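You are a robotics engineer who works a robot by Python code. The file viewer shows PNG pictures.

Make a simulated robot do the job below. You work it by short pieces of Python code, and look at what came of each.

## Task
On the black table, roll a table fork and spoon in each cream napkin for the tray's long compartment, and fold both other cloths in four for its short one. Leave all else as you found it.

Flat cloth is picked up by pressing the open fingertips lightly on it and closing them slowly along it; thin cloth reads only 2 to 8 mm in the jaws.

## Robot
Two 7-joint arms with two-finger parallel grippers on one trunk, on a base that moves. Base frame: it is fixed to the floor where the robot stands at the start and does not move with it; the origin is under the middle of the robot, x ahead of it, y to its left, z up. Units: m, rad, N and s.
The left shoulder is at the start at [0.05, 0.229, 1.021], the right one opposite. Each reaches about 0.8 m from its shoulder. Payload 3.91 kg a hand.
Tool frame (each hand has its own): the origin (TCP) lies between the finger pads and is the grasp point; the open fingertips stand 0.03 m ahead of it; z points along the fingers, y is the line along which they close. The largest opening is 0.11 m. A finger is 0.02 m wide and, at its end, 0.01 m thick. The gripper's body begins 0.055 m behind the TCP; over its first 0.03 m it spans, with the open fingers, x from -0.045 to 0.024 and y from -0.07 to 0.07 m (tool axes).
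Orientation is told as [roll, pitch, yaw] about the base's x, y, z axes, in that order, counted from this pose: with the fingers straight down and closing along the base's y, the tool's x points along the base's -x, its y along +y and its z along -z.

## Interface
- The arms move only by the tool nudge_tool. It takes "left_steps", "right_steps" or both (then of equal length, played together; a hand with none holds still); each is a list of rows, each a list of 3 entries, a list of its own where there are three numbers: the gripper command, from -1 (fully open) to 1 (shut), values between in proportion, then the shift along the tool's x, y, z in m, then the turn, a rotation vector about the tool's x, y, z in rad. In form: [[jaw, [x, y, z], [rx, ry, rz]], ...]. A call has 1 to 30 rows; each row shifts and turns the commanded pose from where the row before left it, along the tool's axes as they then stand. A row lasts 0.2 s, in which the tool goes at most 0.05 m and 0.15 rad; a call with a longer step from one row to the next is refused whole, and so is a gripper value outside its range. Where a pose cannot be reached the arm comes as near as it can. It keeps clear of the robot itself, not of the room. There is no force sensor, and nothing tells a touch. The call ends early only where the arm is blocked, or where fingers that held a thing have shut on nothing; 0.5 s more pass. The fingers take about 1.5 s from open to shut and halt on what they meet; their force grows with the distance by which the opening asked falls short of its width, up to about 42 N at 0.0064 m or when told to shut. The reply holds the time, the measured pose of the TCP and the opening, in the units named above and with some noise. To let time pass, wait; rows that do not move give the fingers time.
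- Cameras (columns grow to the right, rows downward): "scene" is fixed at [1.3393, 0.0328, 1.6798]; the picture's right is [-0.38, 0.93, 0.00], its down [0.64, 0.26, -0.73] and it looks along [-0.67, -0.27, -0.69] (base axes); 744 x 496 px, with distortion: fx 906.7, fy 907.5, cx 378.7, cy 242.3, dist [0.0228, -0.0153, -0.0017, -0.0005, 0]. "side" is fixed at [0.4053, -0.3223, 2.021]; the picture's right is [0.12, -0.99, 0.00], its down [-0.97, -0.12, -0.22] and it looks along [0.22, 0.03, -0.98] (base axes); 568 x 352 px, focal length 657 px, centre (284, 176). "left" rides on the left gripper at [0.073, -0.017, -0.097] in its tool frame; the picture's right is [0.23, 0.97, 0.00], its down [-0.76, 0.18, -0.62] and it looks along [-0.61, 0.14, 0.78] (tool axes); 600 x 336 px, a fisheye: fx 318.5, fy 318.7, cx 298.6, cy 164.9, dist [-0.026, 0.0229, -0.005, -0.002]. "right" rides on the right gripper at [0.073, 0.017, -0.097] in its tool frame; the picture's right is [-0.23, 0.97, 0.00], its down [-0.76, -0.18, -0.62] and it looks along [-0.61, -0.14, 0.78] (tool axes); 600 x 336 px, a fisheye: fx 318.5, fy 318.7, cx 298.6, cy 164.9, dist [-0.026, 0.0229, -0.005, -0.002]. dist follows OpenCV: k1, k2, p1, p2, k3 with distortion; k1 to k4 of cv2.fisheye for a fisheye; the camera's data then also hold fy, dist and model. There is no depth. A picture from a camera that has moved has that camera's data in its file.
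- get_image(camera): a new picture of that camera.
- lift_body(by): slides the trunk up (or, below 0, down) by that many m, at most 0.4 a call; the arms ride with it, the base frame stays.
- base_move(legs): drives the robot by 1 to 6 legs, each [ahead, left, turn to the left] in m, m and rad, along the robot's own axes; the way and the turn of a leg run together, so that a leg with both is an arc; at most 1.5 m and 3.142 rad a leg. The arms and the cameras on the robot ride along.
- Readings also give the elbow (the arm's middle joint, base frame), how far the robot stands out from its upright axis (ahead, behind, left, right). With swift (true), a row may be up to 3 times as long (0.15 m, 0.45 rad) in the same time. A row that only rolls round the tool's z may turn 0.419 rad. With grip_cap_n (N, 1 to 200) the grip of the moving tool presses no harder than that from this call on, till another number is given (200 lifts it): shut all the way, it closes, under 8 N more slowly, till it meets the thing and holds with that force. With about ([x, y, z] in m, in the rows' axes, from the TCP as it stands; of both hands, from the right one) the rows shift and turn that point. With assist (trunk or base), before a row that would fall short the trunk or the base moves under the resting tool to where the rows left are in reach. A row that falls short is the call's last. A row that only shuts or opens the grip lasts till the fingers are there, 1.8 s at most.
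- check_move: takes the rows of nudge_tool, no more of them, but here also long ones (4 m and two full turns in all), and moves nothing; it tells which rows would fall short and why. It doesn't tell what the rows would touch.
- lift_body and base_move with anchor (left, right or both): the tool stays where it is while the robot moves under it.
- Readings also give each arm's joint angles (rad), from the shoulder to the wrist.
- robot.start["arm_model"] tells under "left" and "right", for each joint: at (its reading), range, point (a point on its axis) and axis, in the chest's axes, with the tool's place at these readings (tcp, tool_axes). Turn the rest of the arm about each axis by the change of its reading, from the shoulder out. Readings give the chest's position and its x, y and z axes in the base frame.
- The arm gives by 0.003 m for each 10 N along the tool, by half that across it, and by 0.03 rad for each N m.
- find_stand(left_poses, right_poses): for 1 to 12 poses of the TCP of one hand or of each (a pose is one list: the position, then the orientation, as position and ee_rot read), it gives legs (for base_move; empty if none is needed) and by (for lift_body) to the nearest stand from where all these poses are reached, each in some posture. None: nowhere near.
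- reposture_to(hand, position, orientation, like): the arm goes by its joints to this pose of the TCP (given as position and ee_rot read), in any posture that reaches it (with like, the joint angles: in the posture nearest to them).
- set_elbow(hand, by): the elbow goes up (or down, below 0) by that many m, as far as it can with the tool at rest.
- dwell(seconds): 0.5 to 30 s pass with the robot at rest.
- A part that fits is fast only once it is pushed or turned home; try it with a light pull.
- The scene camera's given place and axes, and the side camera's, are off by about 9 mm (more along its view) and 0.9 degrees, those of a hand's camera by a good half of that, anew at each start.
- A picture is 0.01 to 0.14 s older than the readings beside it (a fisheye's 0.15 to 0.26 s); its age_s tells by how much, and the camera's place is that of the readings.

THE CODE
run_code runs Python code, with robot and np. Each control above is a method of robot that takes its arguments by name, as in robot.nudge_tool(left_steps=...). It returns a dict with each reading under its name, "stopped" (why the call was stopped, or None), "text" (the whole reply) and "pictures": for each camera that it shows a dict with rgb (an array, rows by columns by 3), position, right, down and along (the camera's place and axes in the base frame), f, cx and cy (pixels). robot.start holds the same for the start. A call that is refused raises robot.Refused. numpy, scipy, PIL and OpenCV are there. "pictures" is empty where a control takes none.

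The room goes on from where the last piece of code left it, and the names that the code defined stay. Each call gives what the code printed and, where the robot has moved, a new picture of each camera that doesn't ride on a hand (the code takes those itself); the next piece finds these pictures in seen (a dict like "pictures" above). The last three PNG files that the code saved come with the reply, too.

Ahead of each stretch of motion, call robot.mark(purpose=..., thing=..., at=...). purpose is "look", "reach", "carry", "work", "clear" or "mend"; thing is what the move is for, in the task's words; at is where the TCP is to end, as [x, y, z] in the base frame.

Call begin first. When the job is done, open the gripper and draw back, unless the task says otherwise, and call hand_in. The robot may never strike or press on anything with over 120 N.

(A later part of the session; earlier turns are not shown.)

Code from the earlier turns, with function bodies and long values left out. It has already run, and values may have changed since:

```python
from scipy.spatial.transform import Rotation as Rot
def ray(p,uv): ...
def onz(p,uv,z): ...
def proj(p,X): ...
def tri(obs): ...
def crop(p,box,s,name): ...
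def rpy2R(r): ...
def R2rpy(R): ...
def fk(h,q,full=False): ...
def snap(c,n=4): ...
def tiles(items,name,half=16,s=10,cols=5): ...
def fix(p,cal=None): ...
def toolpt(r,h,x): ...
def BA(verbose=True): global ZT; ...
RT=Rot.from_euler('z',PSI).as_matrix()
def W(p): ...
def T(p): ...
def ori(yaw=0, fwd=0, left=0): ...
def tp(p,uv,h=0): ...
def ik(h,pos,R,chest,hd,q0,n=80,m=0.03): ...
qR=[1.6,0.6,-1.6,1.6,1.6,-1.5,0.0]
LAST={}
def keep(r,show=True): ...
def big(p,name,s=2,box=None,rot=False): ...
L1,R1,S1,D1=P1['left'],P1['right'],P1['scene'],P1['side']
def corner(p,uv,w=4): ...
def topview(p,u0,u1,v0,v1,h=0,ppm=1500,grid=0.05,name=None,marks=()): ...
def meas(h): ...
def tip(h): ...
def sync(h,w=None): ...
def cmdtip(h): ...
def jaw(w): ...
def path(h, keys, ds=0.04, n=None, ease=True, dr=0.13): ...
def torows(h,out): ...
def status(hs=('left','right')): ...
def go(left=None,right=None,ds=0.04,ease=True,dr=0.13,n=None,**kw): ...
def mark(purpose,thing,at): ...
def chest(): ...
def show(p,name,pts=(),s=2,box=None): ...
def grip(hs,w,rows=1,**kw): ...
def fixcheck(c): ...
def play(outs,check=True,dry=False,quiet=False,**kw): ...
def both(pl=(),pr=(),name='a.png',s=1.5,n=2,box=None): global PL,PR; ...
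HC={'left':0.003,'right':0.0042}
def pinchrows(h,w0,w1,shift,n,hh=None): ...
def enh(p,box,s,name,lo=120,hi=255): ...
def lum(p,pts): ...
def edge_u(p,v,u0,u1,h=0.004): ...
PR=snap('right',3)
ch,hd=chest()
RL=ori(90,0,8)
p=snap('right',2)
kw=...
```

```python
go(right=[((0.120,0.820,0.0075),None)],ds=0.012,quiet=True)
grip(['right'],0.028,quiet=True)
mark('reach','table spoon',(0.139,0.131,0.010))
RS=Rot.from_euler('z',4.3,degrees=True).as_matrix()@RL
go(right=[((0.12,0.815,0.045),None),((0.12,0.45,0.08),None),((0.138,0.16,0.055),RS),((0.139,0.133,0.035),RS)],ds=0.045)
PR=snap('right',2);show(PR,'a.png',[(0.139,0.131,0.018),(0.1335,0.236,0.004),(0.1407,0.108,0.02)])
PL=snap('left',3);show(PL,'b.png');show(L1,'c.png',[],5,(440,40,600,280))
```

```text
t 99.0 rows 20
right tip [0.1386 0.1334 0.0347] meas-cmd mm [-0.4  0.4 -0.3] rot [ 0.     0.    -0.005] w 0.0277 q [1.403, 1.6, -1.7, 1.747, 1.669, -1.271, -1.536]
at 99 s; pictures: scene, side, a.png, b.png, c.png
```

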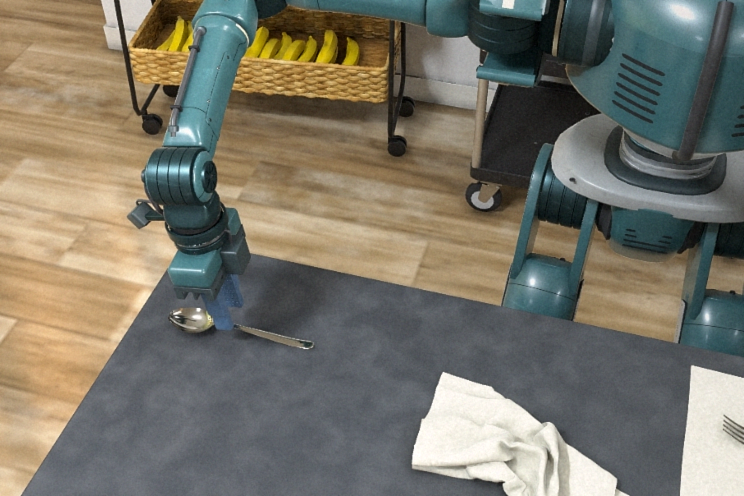

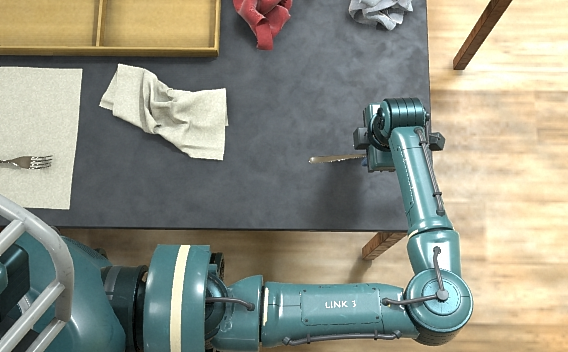

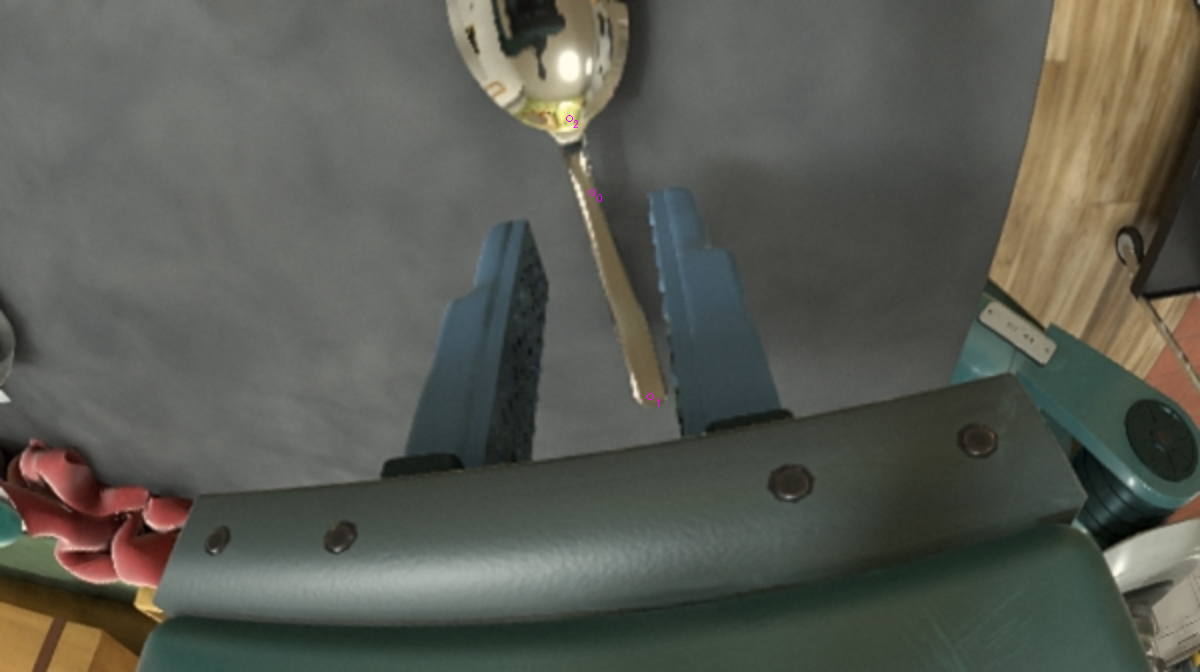

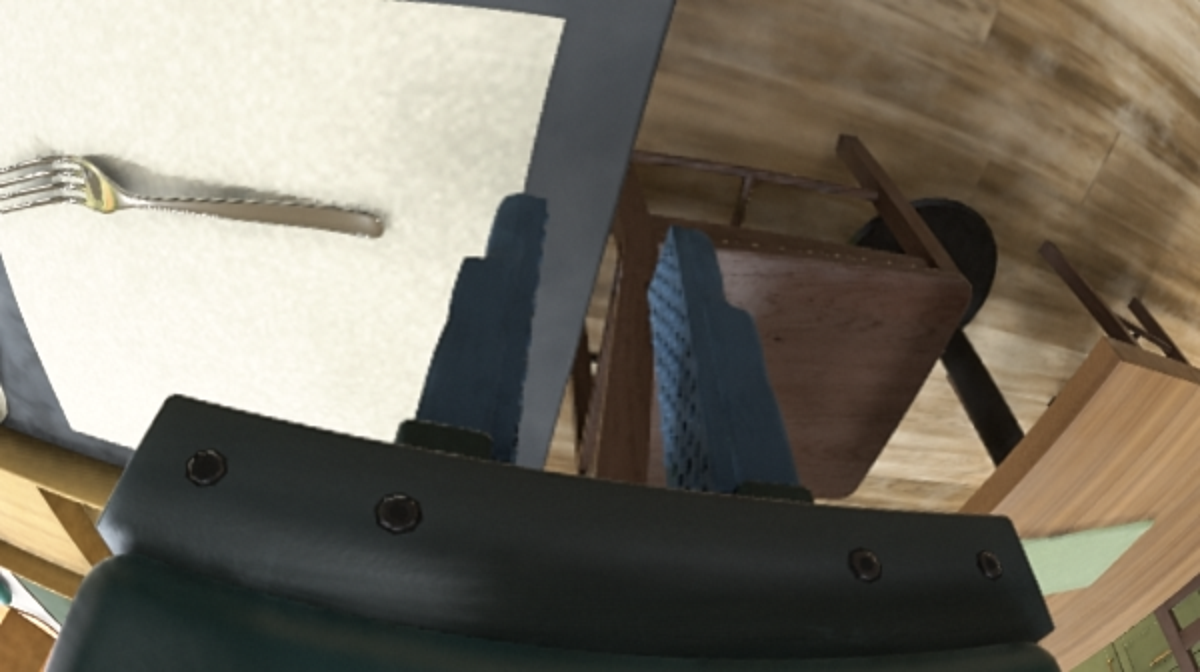

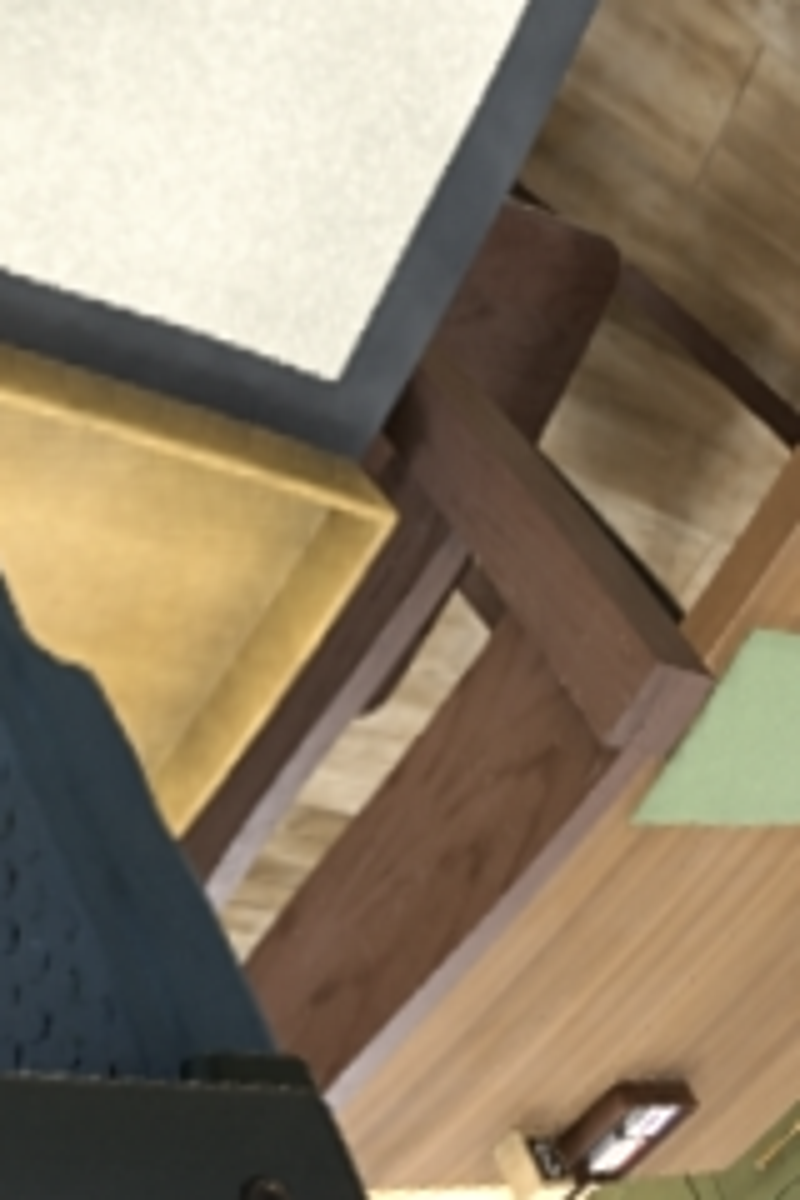

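```python
def onv(p,uv,v):
    q=fix(p);o=T(q['position']);d=ray(q,uv)@RT
    return o+d*((v-o[1])/d[:,1:2])
for v in (1.02,1.05,1.08,1.12):
    X=onv(L1,[(571.6,172),(582,175),(562,189),(522,114)],v);print(v,X.round(3).tolist(),proj(fix(PL),W(X)).round(0).tolist())
print(tri([(fix(L1),(563,91)),(fix(PL),(483,140))]),T(tri([(fix(L1),(563,91)),(fix(PL),(483,140))])[0]))
for h in (-0.35,-0.2,0,0.1): print(h,tp(PL,[(315,85),(308,120),(297,235),(324,235)],h).round(3).tolist())
```

```text
1.02 [[0.311, 1.02, 0.145], [0.301, 1.02, 0.165], [0.343, 1.02, 0.15], [0.307, 1.02, -0.023]] [[278.0, 389.0], [279.0, 406.0], [272.0, 398.0], [282.0, 250.0]]
1.05 [[0.32, 1.05, 0.127], [0.308, 1.05, 0.148], [0.353, 1.05, 0.132], [0.315, 1.05, -0.052]] [[306.0, 375.0], [309.0, 392.0], [299.0, 386.0], [304.0, 239.0]]
1.08 [[0.328, 1.08, 0.109], [0.316, 1.08, 0.131], [0.364, 1.08, 0.114], [0.324, 1.08, -0.081]] [[331.0, 362.0], [336.0, 379.0], [322.0, 374.0], [323.0, 229.0]]
1.12 [[0.339, 1.12, 0.085], [0.327, 1.12, 0.109], [0.378, 1.12, 0.091], [0.335, 1.12, -0.12]] [[359.0, 346.0], [365.0, 362.0], [348.0, 360.0], [345.0, 218.0]]
(array([0.6969, 0.94  , 0.4392]), [0.0037, 0.0037]) [ 0.2605  1.4922 -0.3555]
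-0.35 [[0.231, 1.057, -0.35], [0.31, 1.062, -0.35], [0.669, 1.122, -0.35], [0.653, 1.195, -0.35]]
-0.2 [[0.168, 1.032, -0.2], [0.225, 1.037, -0.2], [0.488, 1.08, -0.2], [0.476, 1.133, -0.2]]
0 [[0.083, 1.0, 0.0], [0.113, 1.002, 0.0], [0.246, 1.024, 0.0], [0.24, 1.051, 0.0]]
0.1 [[0.041, 0.984, 0.1], [0.056, 0.985, 0.1], [0.125, 0.996, 0.1], [0.122, 1.01, 0.1]]
at 99 s; pictures: none, as the robot has not moved
```

```python
go(right=[((0.1392,0.1365,0.0105),None)],ds=0.02,quiet=True)
grip(['right'],0.0,grip_cap_n=20)
assert 0.003<LAST['right_grip_width']<0.014
mark('carry','table spoon',(0.120,0.821,0.0185))
go(right=[((0.137,0.147,0.05),None),((0.12,0.45,0.085),RL),((0.12,0.77,0.068),RL),((0.120,0.821,0.04),RL)],ds=0.045)
both(s=1.7)
```

```text
t 101.6 rows 1
right tip [0.1384 0.1374 0.0098] meas-cmd mm [-0.8  0.9 -0.7] rot [-0.002 -0.    -0.005] w 0.0056 q [1.358, 1.574, -1.73, 1.733, 1.656, -1.192, -1.527]
t 105.9 rows 19
right tip [0.121  0.8224 0.0404] meas-cmd mm [1.  1.4 0.4] rot [ 0.003 -0.004 -0.003] w 0.0056 q [1.408, -0.276, -1.709, 1.393, 1.412, -1.311, 0.119]
at 106 s; pictures: scene, side, a.png
```

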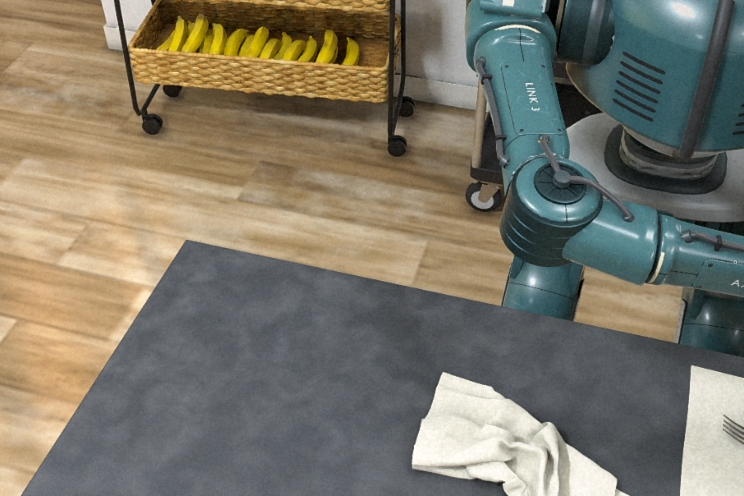

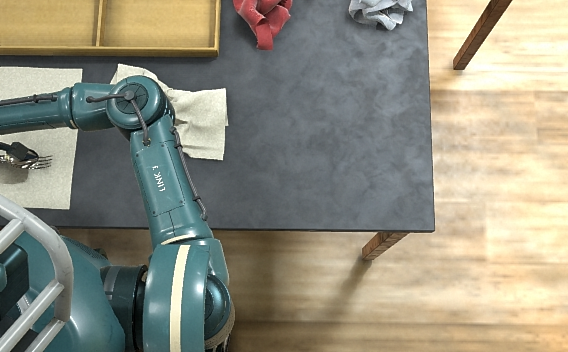

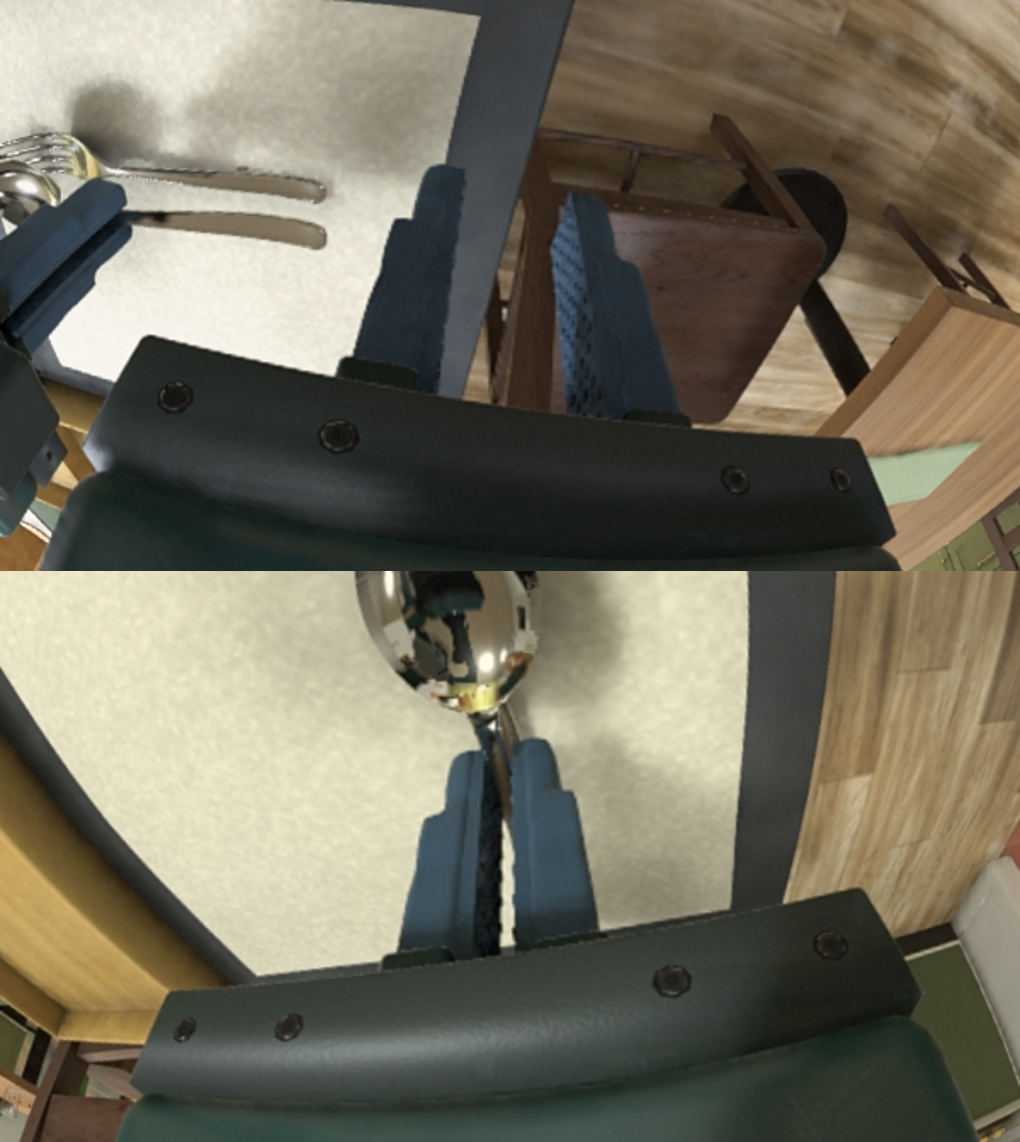

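```python
go(right=[((0.1195,0.820,0.0182),None)],ds=0.012,quiet=True)
grip(['right'],0.026,quiet=True)
mark('reach','near corners of the cream napkin',(0.038,0.702,0.004))
go(right=[((0.1195,0.821,0.045),None),((0.08,0.76,0.06),ori(45)),((0.04,0.704,0.035),ori(3)),((0.038,0.702,0.018),ori(0))],left=[((0.05,0.96,0.045),None,0.026),((0.038,0.949,0.018),None,0.026)],ds=0.026)
both([(0.0324,0.9657,0.004)],[(0.0324,0.6847,0.004)],s=1.7)
```

```text
t 111.6 rows 15
left tip [0.0387 0.9483 0.018 ] meas-cmd mm [ 0.7 -0.7  0. ] rot [-0.003  0.    -0.001] w 0.0271 q [1.436, 1.623, -1.944, 2.457, 1.169, -1.25, 0.901]
right tip [0.0389 0.7025 0.0184] meas-cmd mm [0.9 0.5 0.4] rot [ 0.    -0.004  0.003] w 0.0257 q [1.349, -0.047, -1.777, 1.92, 1.292, -1.468, 2.0]
at 112 s; pictures: scene, side, a.png
```

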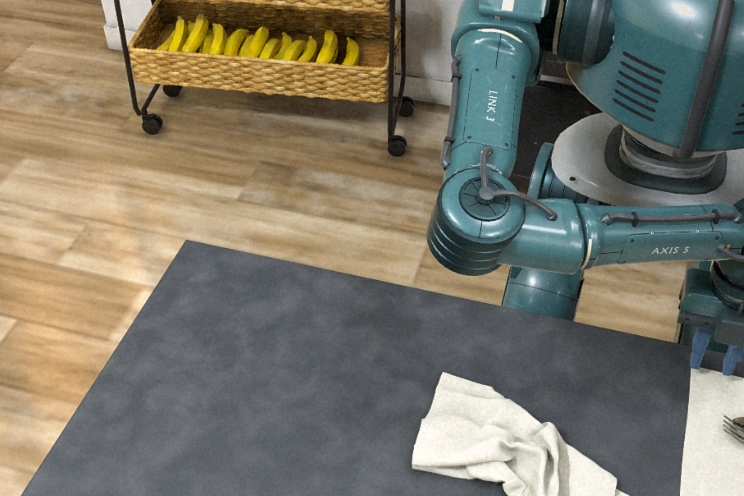

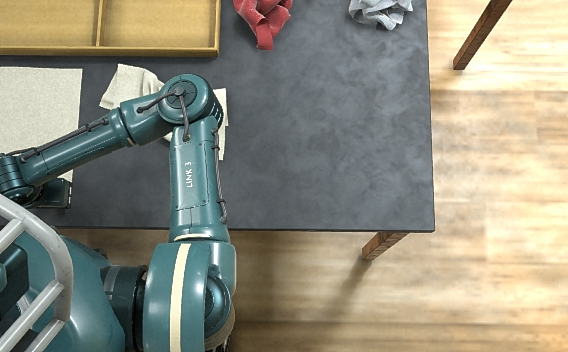

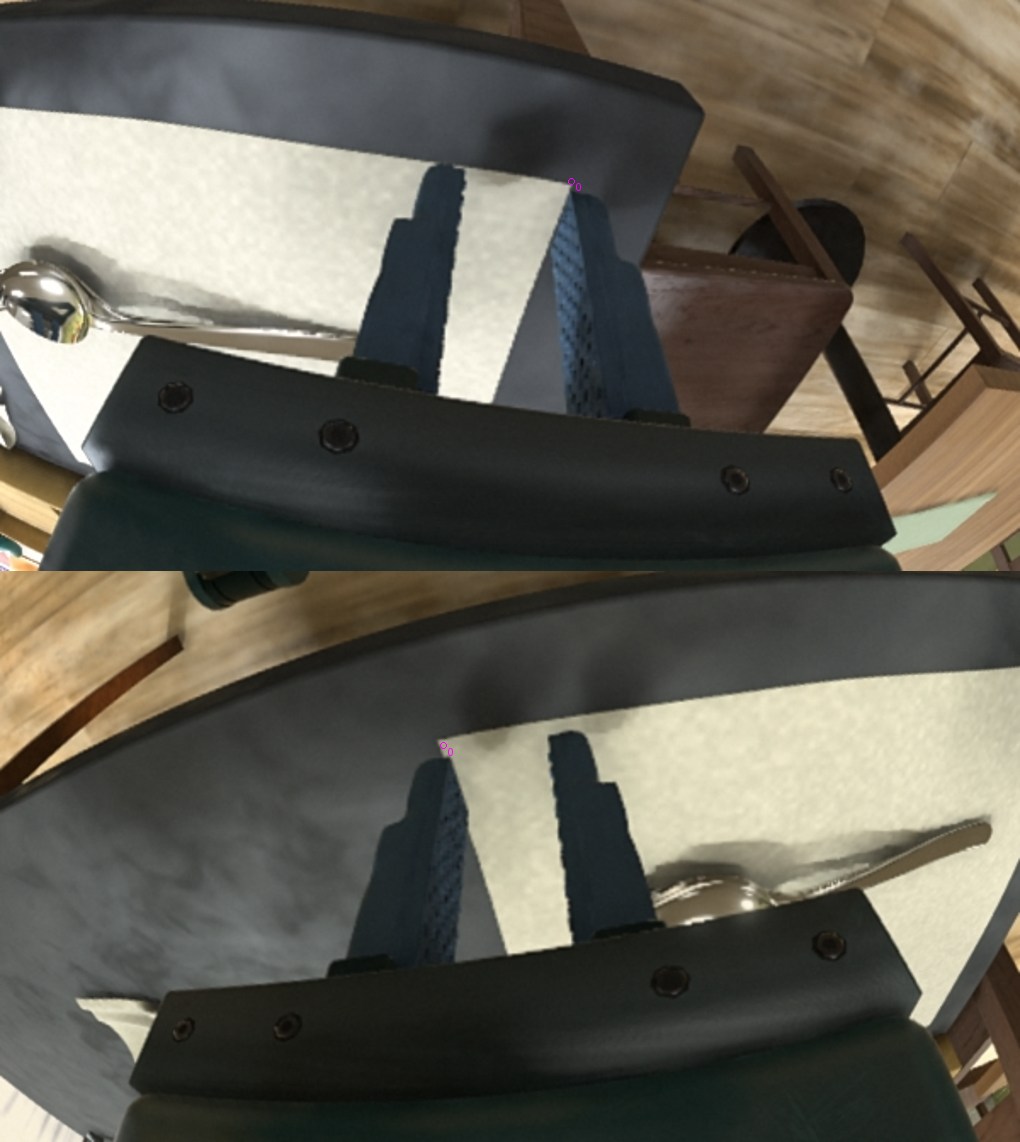

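```python
go(right=[((0.0365,0.7005,HC['right']),None)],left=[((0.0385,0.9485,HC['left']),None)],ds=0.008)
```

```text
t 112.8 rows 3
left tip [0.0388 0.9474 0.0043] meas-cmd mm [ 0.3 -1.1  1.3] rot [-0.005 -0.002 -0.001] w 0.0241 q [1.403, 1.599, -1.969, 2.435, 1.127, -1.208, 0.918]
right tip [0.037  0.7011 0.0048] meas-cmd mm [0.5 0.6 0.6] rot [-0.    -0.003 -0.005] w 0.0257 q [1.325, -0.047, -1.805, 1.911, 1.26, -1.452, 2.009]
at 113 s; pictures: scene, side
```

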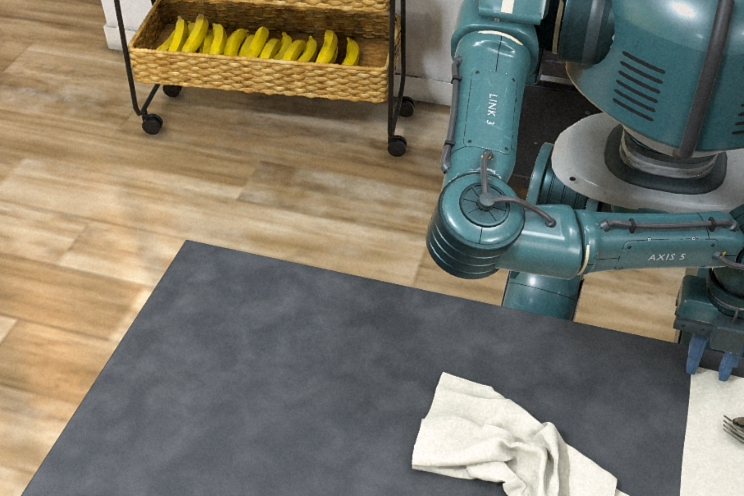

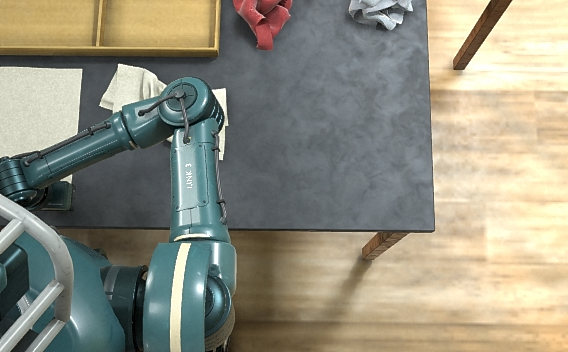

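```python
mark('work','near corners of the cream napkin',(0.0365,0.7115,0.004))
def pinch(sh,w0,n=4,hh={},cap=20):
    return play({h:pinchrows(h,w0[h] if isinstance(w0,dict) else w0,0.0,s,n,hh.get(h))+pinchrows(h,0,0,s,1,hh.get(h)) for h,s in sh.items()},grip_cap_n=cap)
pinch({'right':(0,0.011,0),'left':(0,-0.0105,0)},{'right':0.026,'left':0.024},hh={'right':0.0038})
both(s=3,box=(150,20,450,220))
```

```text
t 114.2 rows 5
right tip [0.0367 0.7127 0.0047] meas-cmd mm [0.2 1.2 0.9] rot [-0.    -0.005 -0.005] w 0.0017 q [1.319, -0.082, -1.799, 1.873, 1.262, -1.456, 2.004]
left tip [0.0392 0.9376 0.0042] meas-cmd mm [ 0.7 -0.4  1.2] rot [ 0.002 -0.004 -0.   ] w 0.0017 q [1.396, 1.56, -1.967, 2.45, 1.108, -1.22, 0.977]
at 114 s; pictures: scene, side, a.png
```

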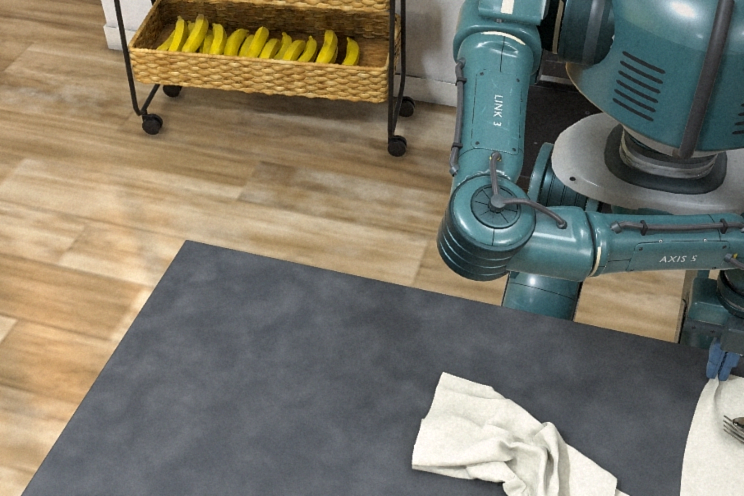

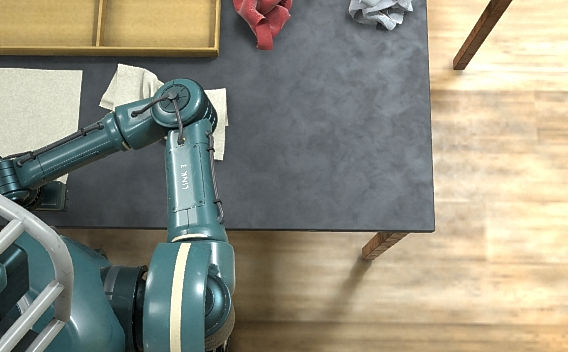

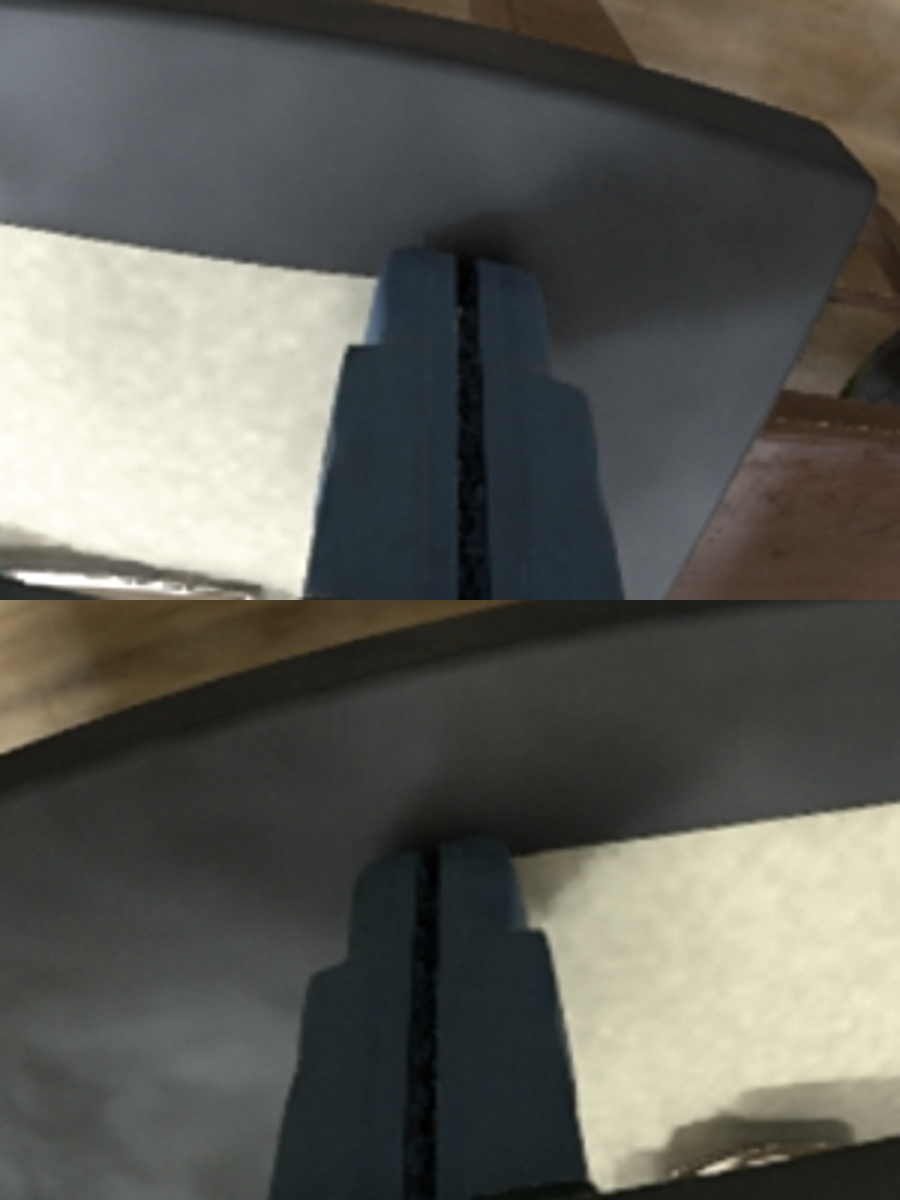

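```python
mark('work','cream napkin',(0.142,0.705,0.014))
go(right=[((0.045,0.709,0.025),ori(0,-5)),((0.075,0.706,0.05),ori(0,-15)),((0.11,0.705,0.052),ori(0,-27)),((0.138,0.705,0.032),ori(0,-36))],
   left=[((0.047,0.941,0.025),ori(0,-5)),((0.077,0.944,0.05),ori(0,-15)),((0.112,0.945,0.052),ori(0,-27)),((0.140,0.945,0.032),ori(0,-36))],ds=0.02,dr=0.11)
both(s=1.7)
p=snap('side',3);show(p,'b.png',[],6,(0,90,130,220))
```

```text
t 116.4 rows 8
left tip [0.1405 0.9416 0.0341] meas-cmd mm [ 0.5 -3.4  2.1] rot [-0.015  0.004 -0.003] w 0.0017 q [1.47, 0.977, -1.864, 1.592, 1.874, -1.71, 0.586]
right tip [0.1385 0.7077 0.0341] meas-cmd mm [0.5 2.7 2.1] rot [ 0.017  0.002 -0.004] w 0.0017 q [1.237, -0.089, -1.536, 1.079, 1.836, -1.703, 1.182]
at 116 s; pictures: scene, side, a.png, b.png
```

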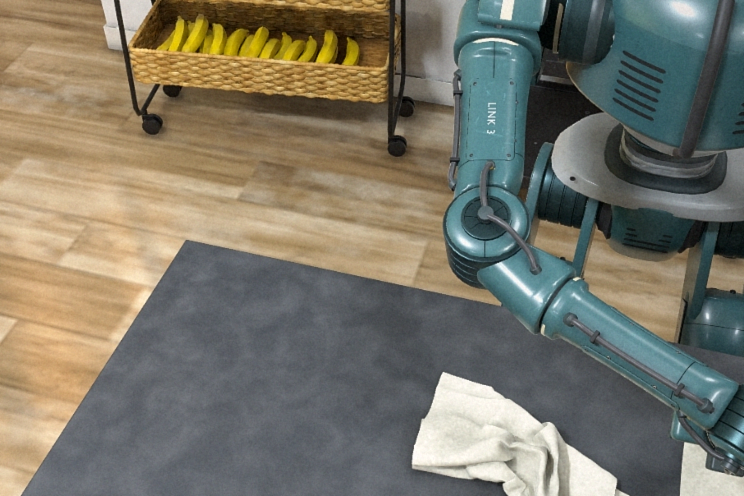

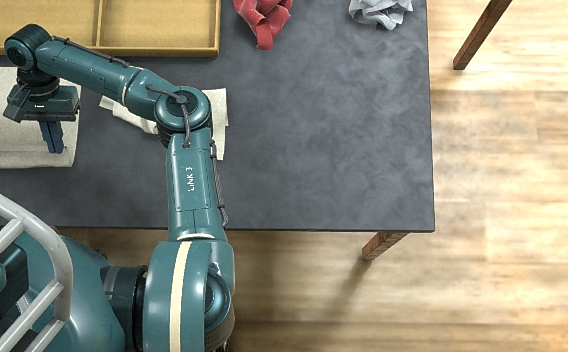

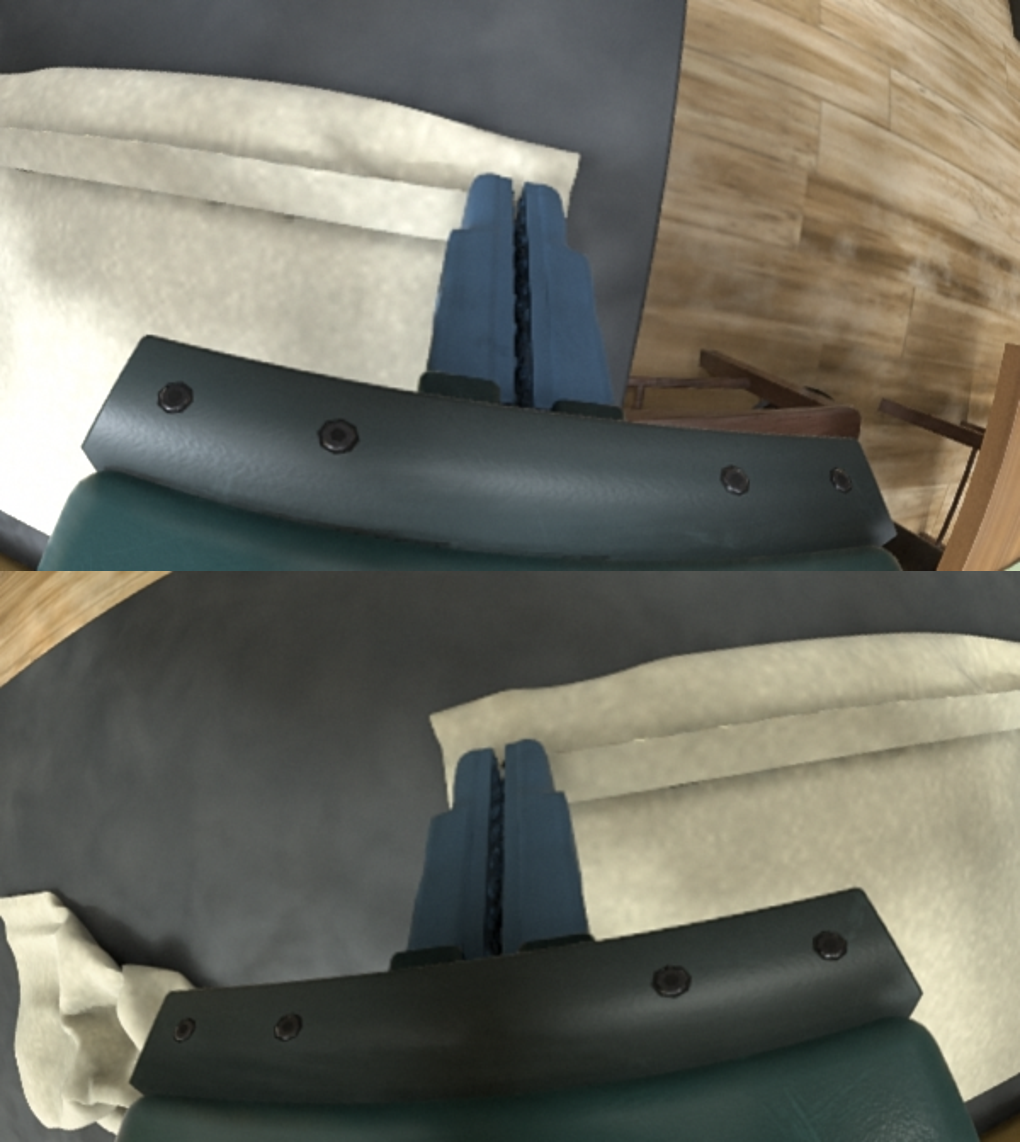

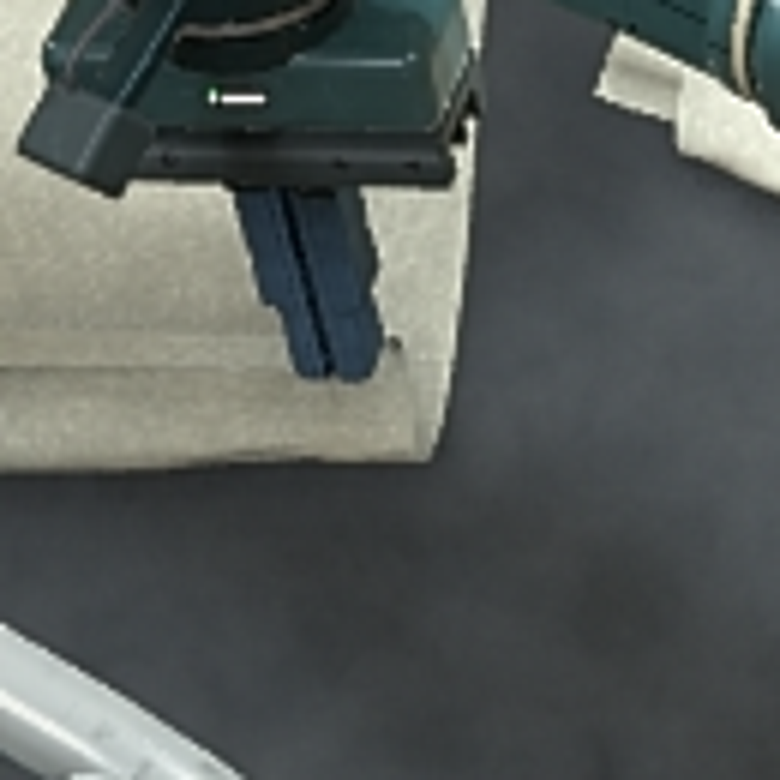

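```python
go(right=[((0.147,0.708,0.018),ori(0,-42))],left=[((0.150,0.9415,0.016),ori(0,-42))],ds=0.01)
both(s=1.7,name='b.png')
grip(['left','right'],0.016,quiet=True)
```

```text
t 117.5 rows 3
left tip [0.1511 0.9394 0.0166] meas-cmd mm [ 1.1 -2.1  0.6] rot [-0.006  0.002  0.004] w 0.0017 q [1.41, 0.864, -1.873, 1.408, 1.918, -1.768, 0.524]
right tip [0.148  0.709  0.0203] meas-cmd mm [1.  1.  2.3] rot [ 0.01   0.002 -0.001] w 0.0017 q [1.203, -0.18, -1.534, 0.827, 1.866, -1.784, 1.038]
at 119 s; pictures: scene, side, b.png
```

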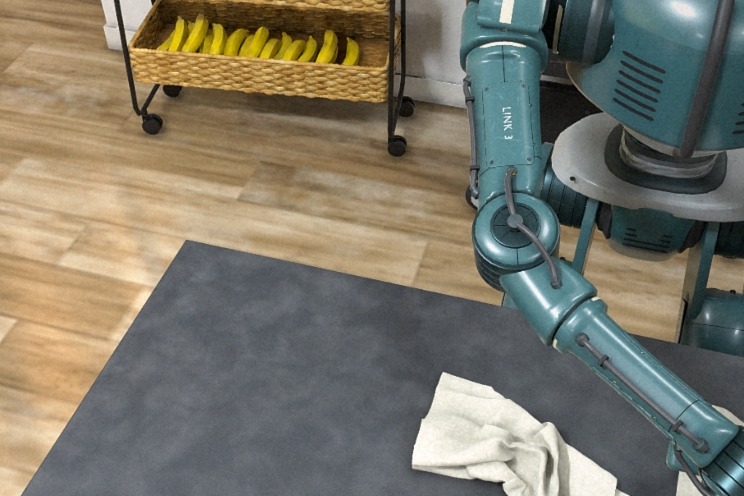

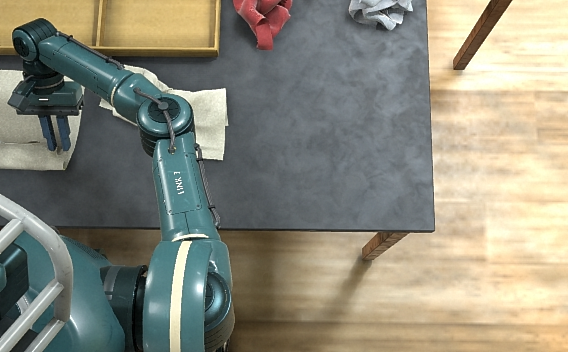

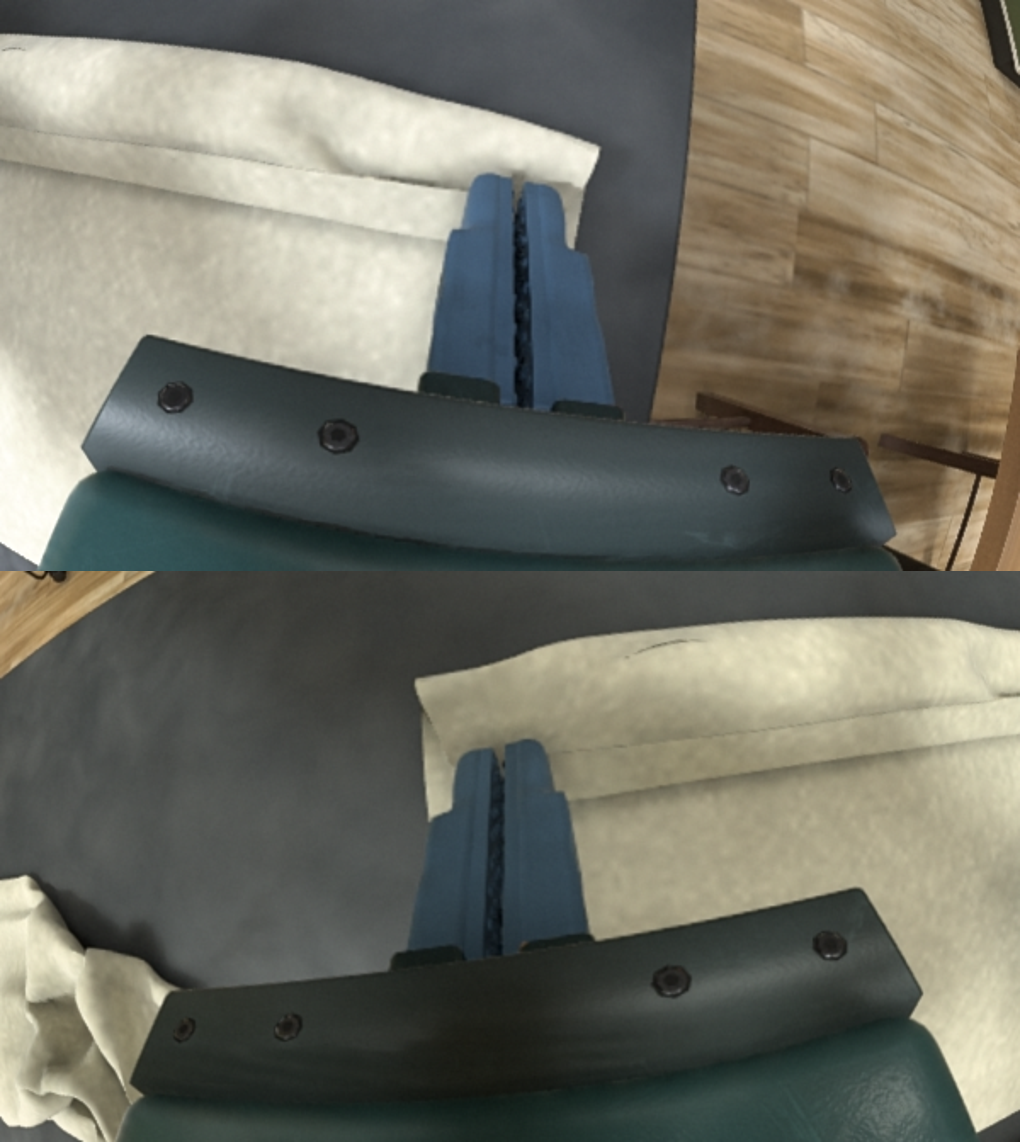

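```python
mark('reach','far corners of the cream napkin',(0.315,0.70,0.004))
go(right=[((0.168,0.707,0.042),ori(0,-36),0.02),((0.24,0.703,0.05),ori(0,-5),0.026)],
   left=[((0.17,0.942,0.04),ori(0,-36),0.02),((0.22,0.94,0.05),ori(0,0),0.026)],ds=0.03)
both(s=2)
p=snap('side',3);show(p,'b.png',[],6,(0,50,130,200))
```

```text
t 120.6 rows 7
left tip [0.2208 0.9396 0.0499] meas-cmd mm [ 0.8 -0.4 -0.1] rot [ 0.     0.006 -0.003] w 0.0254 q [1.56, 1.143, -1.805, 1.874, 1.496, -1.344, 0.738]
right tip [0.2407 0.7037 0.05  ] meas-cmd mm [0.7 0.7 0. ] rot [ 0.005  0.004 -0.001] w 0.0238 q [1.431, -0.051, -1.635, 1.203, 1.55, -1.492, 1.251]
at 121 s; pictures: scene, side, a.png, b.png
```

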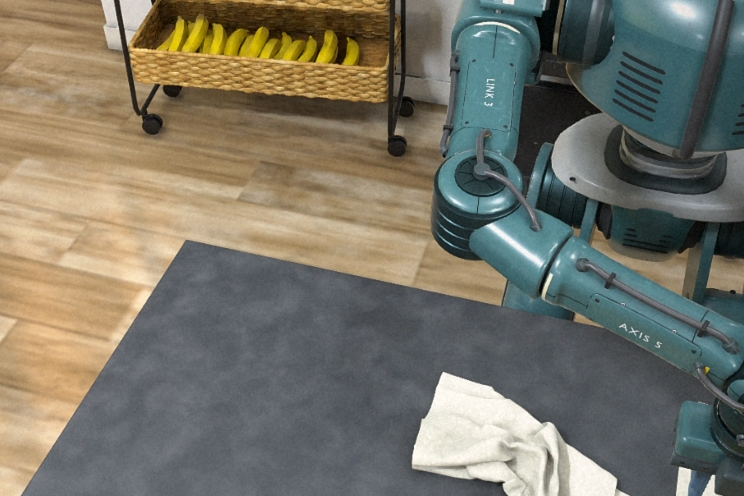

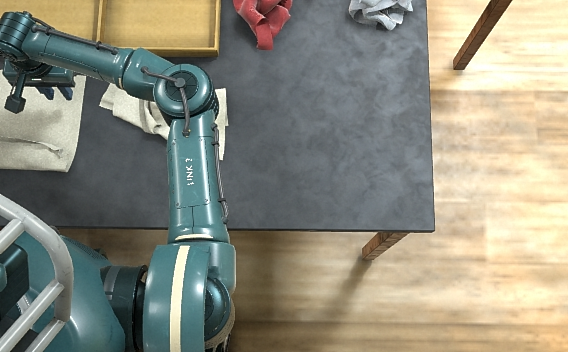

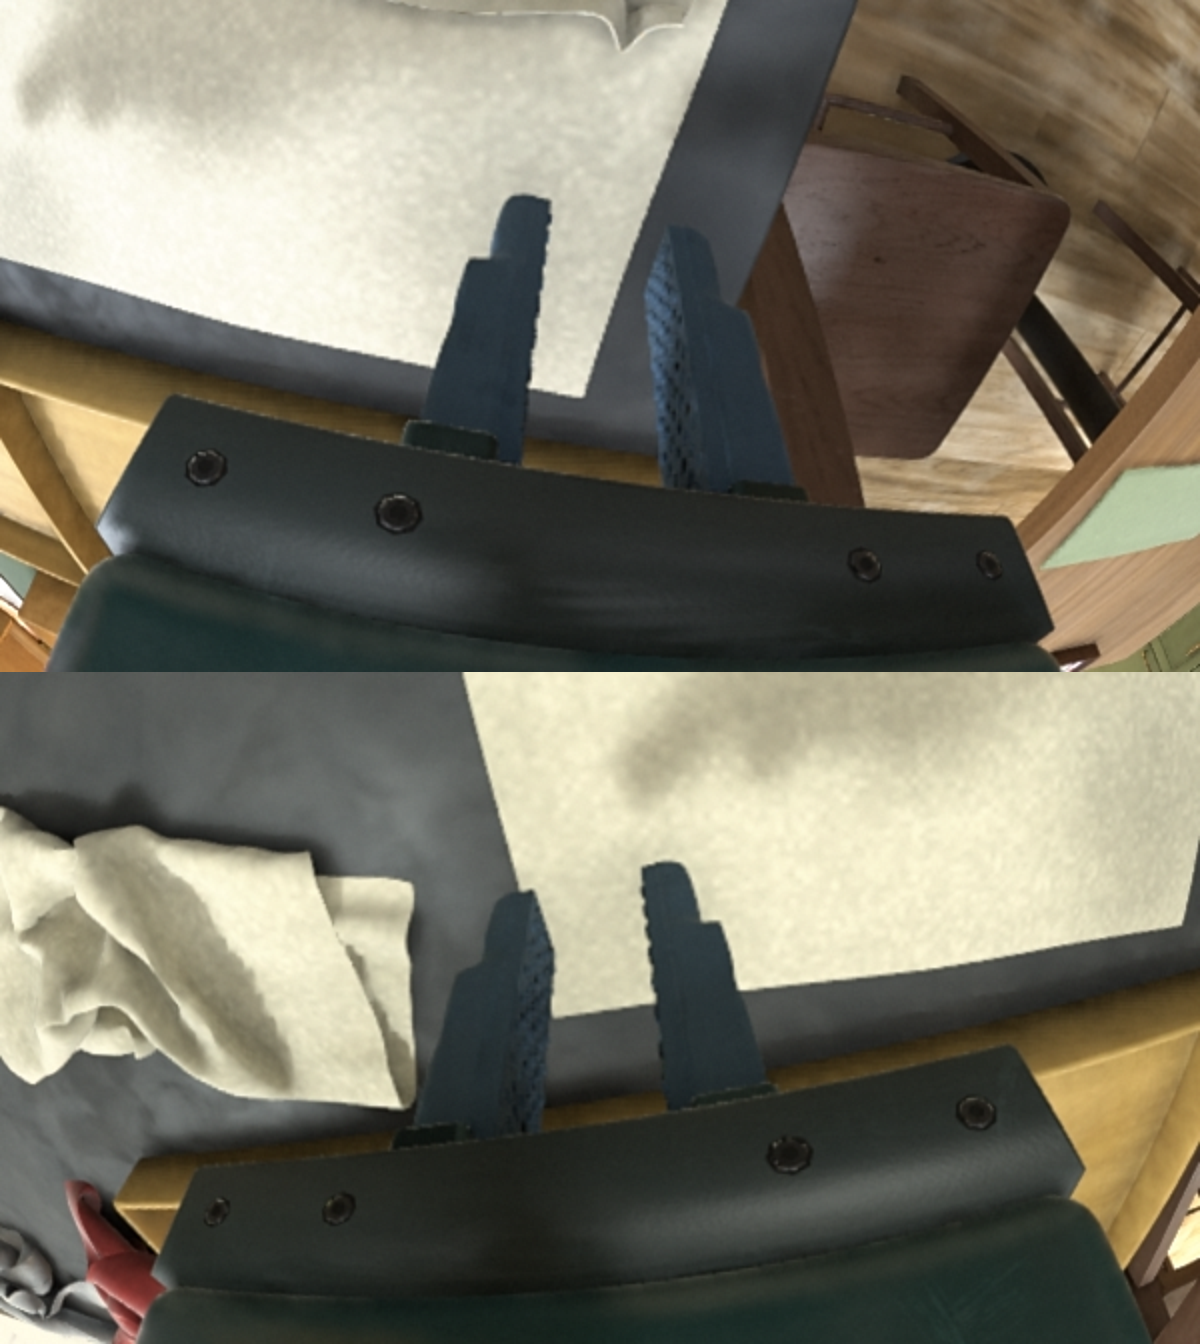

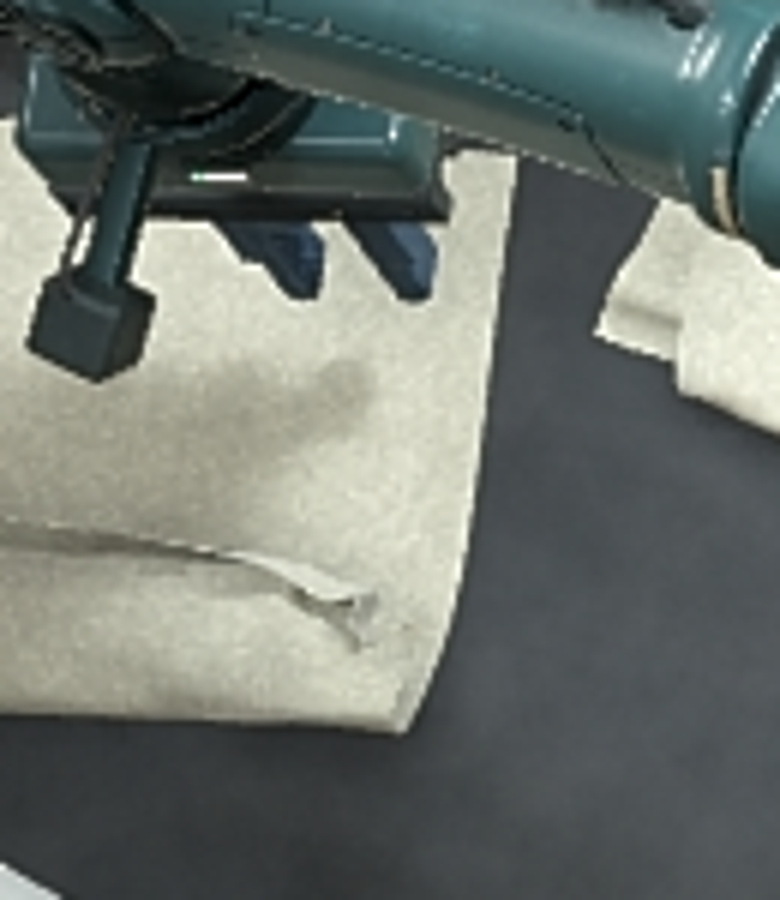

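```python
def plane(p,a,b):
    q=fix(p);d=ray(q,[a,b])@RT;n=np.cross(d[0],d[1]);return n/np.linalg.norm(n),T(q['position'])
def line_at(pl1,pl2,h):
    A=np.array([pl1[0],pl2[0],[0,0,1]]);return np.linalg.solve(A,[pl1[0]@pl1[1],pl2[0]@pl2[1],h])
p1=plane(L1,(549,129),(582,175));p2=plane(PL,(391,102),(432,253))
for h in (-0.05,0.05,0.12): print('outer near edge',line_at(p1,p2,h))
print(tp(PL,corner(PL,(292,198)),0.004),[edge_u(PR,v,0.29,0.33) for v in (0.70,0.705)],tp(PR,[(257,95),(250,66)],0.004))
```

```text
outer near edge [ 0.2934  1.0635 -0.05  ]
outer near edge [0.3014 1.0579 0.05  ]
outer near edge [0.3069 1.0539 0.12  ]
[[0.3113 0.9548 0.004 ]] [(0.2982, -129), (0.2982, -122)] [[0.239  0.6775 0.004 ]
 [0.2201 0.6786 0.004 ]]
at 121 s; pictures: none, as the robot has not moved
```

```python
go(right=[((0.29,0.695,0.035),ori(0),0.026),((0.301,0.693,0.016),ori(0))],left=[((0.30,0.929,0.035),ori(0),0.026),((0.313,0.928,0.016),ori(0))],ds=0.025)
both(s=1.7)
print([edge_u(PL,v,0.29,0.33) for v in (0.928,0.932)],[edge_u(PR,v,0.28,0.32) for v in (0.69,0.695)])
```

```text
t 122.7 rows 6
left tip [0.3131 0.9273 0.0155] meas-cmd mm [ 0.1 -0.7 -0.5] rot [ 0.002  0.006 -0.004] w 0.0254 q [1.489, 0.855, -1.803, 1.429, 1.559, -1.278, 0.583]
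right tip [0.3013 0.6933 0.0161] meas-cmd mm [0.3 0.3 0.1] rot [ 0.     0.004 -0.   ] w 0.0238 q [1.384, -0.106, -1.663, 0.962, 1.461, -1.408, 1.08]
[(0.3133, -73), (0.3136, -101)] [(0.2985, -82), (0.2988, -86)]
at 123 s; pictures: scene, side, a.png
```

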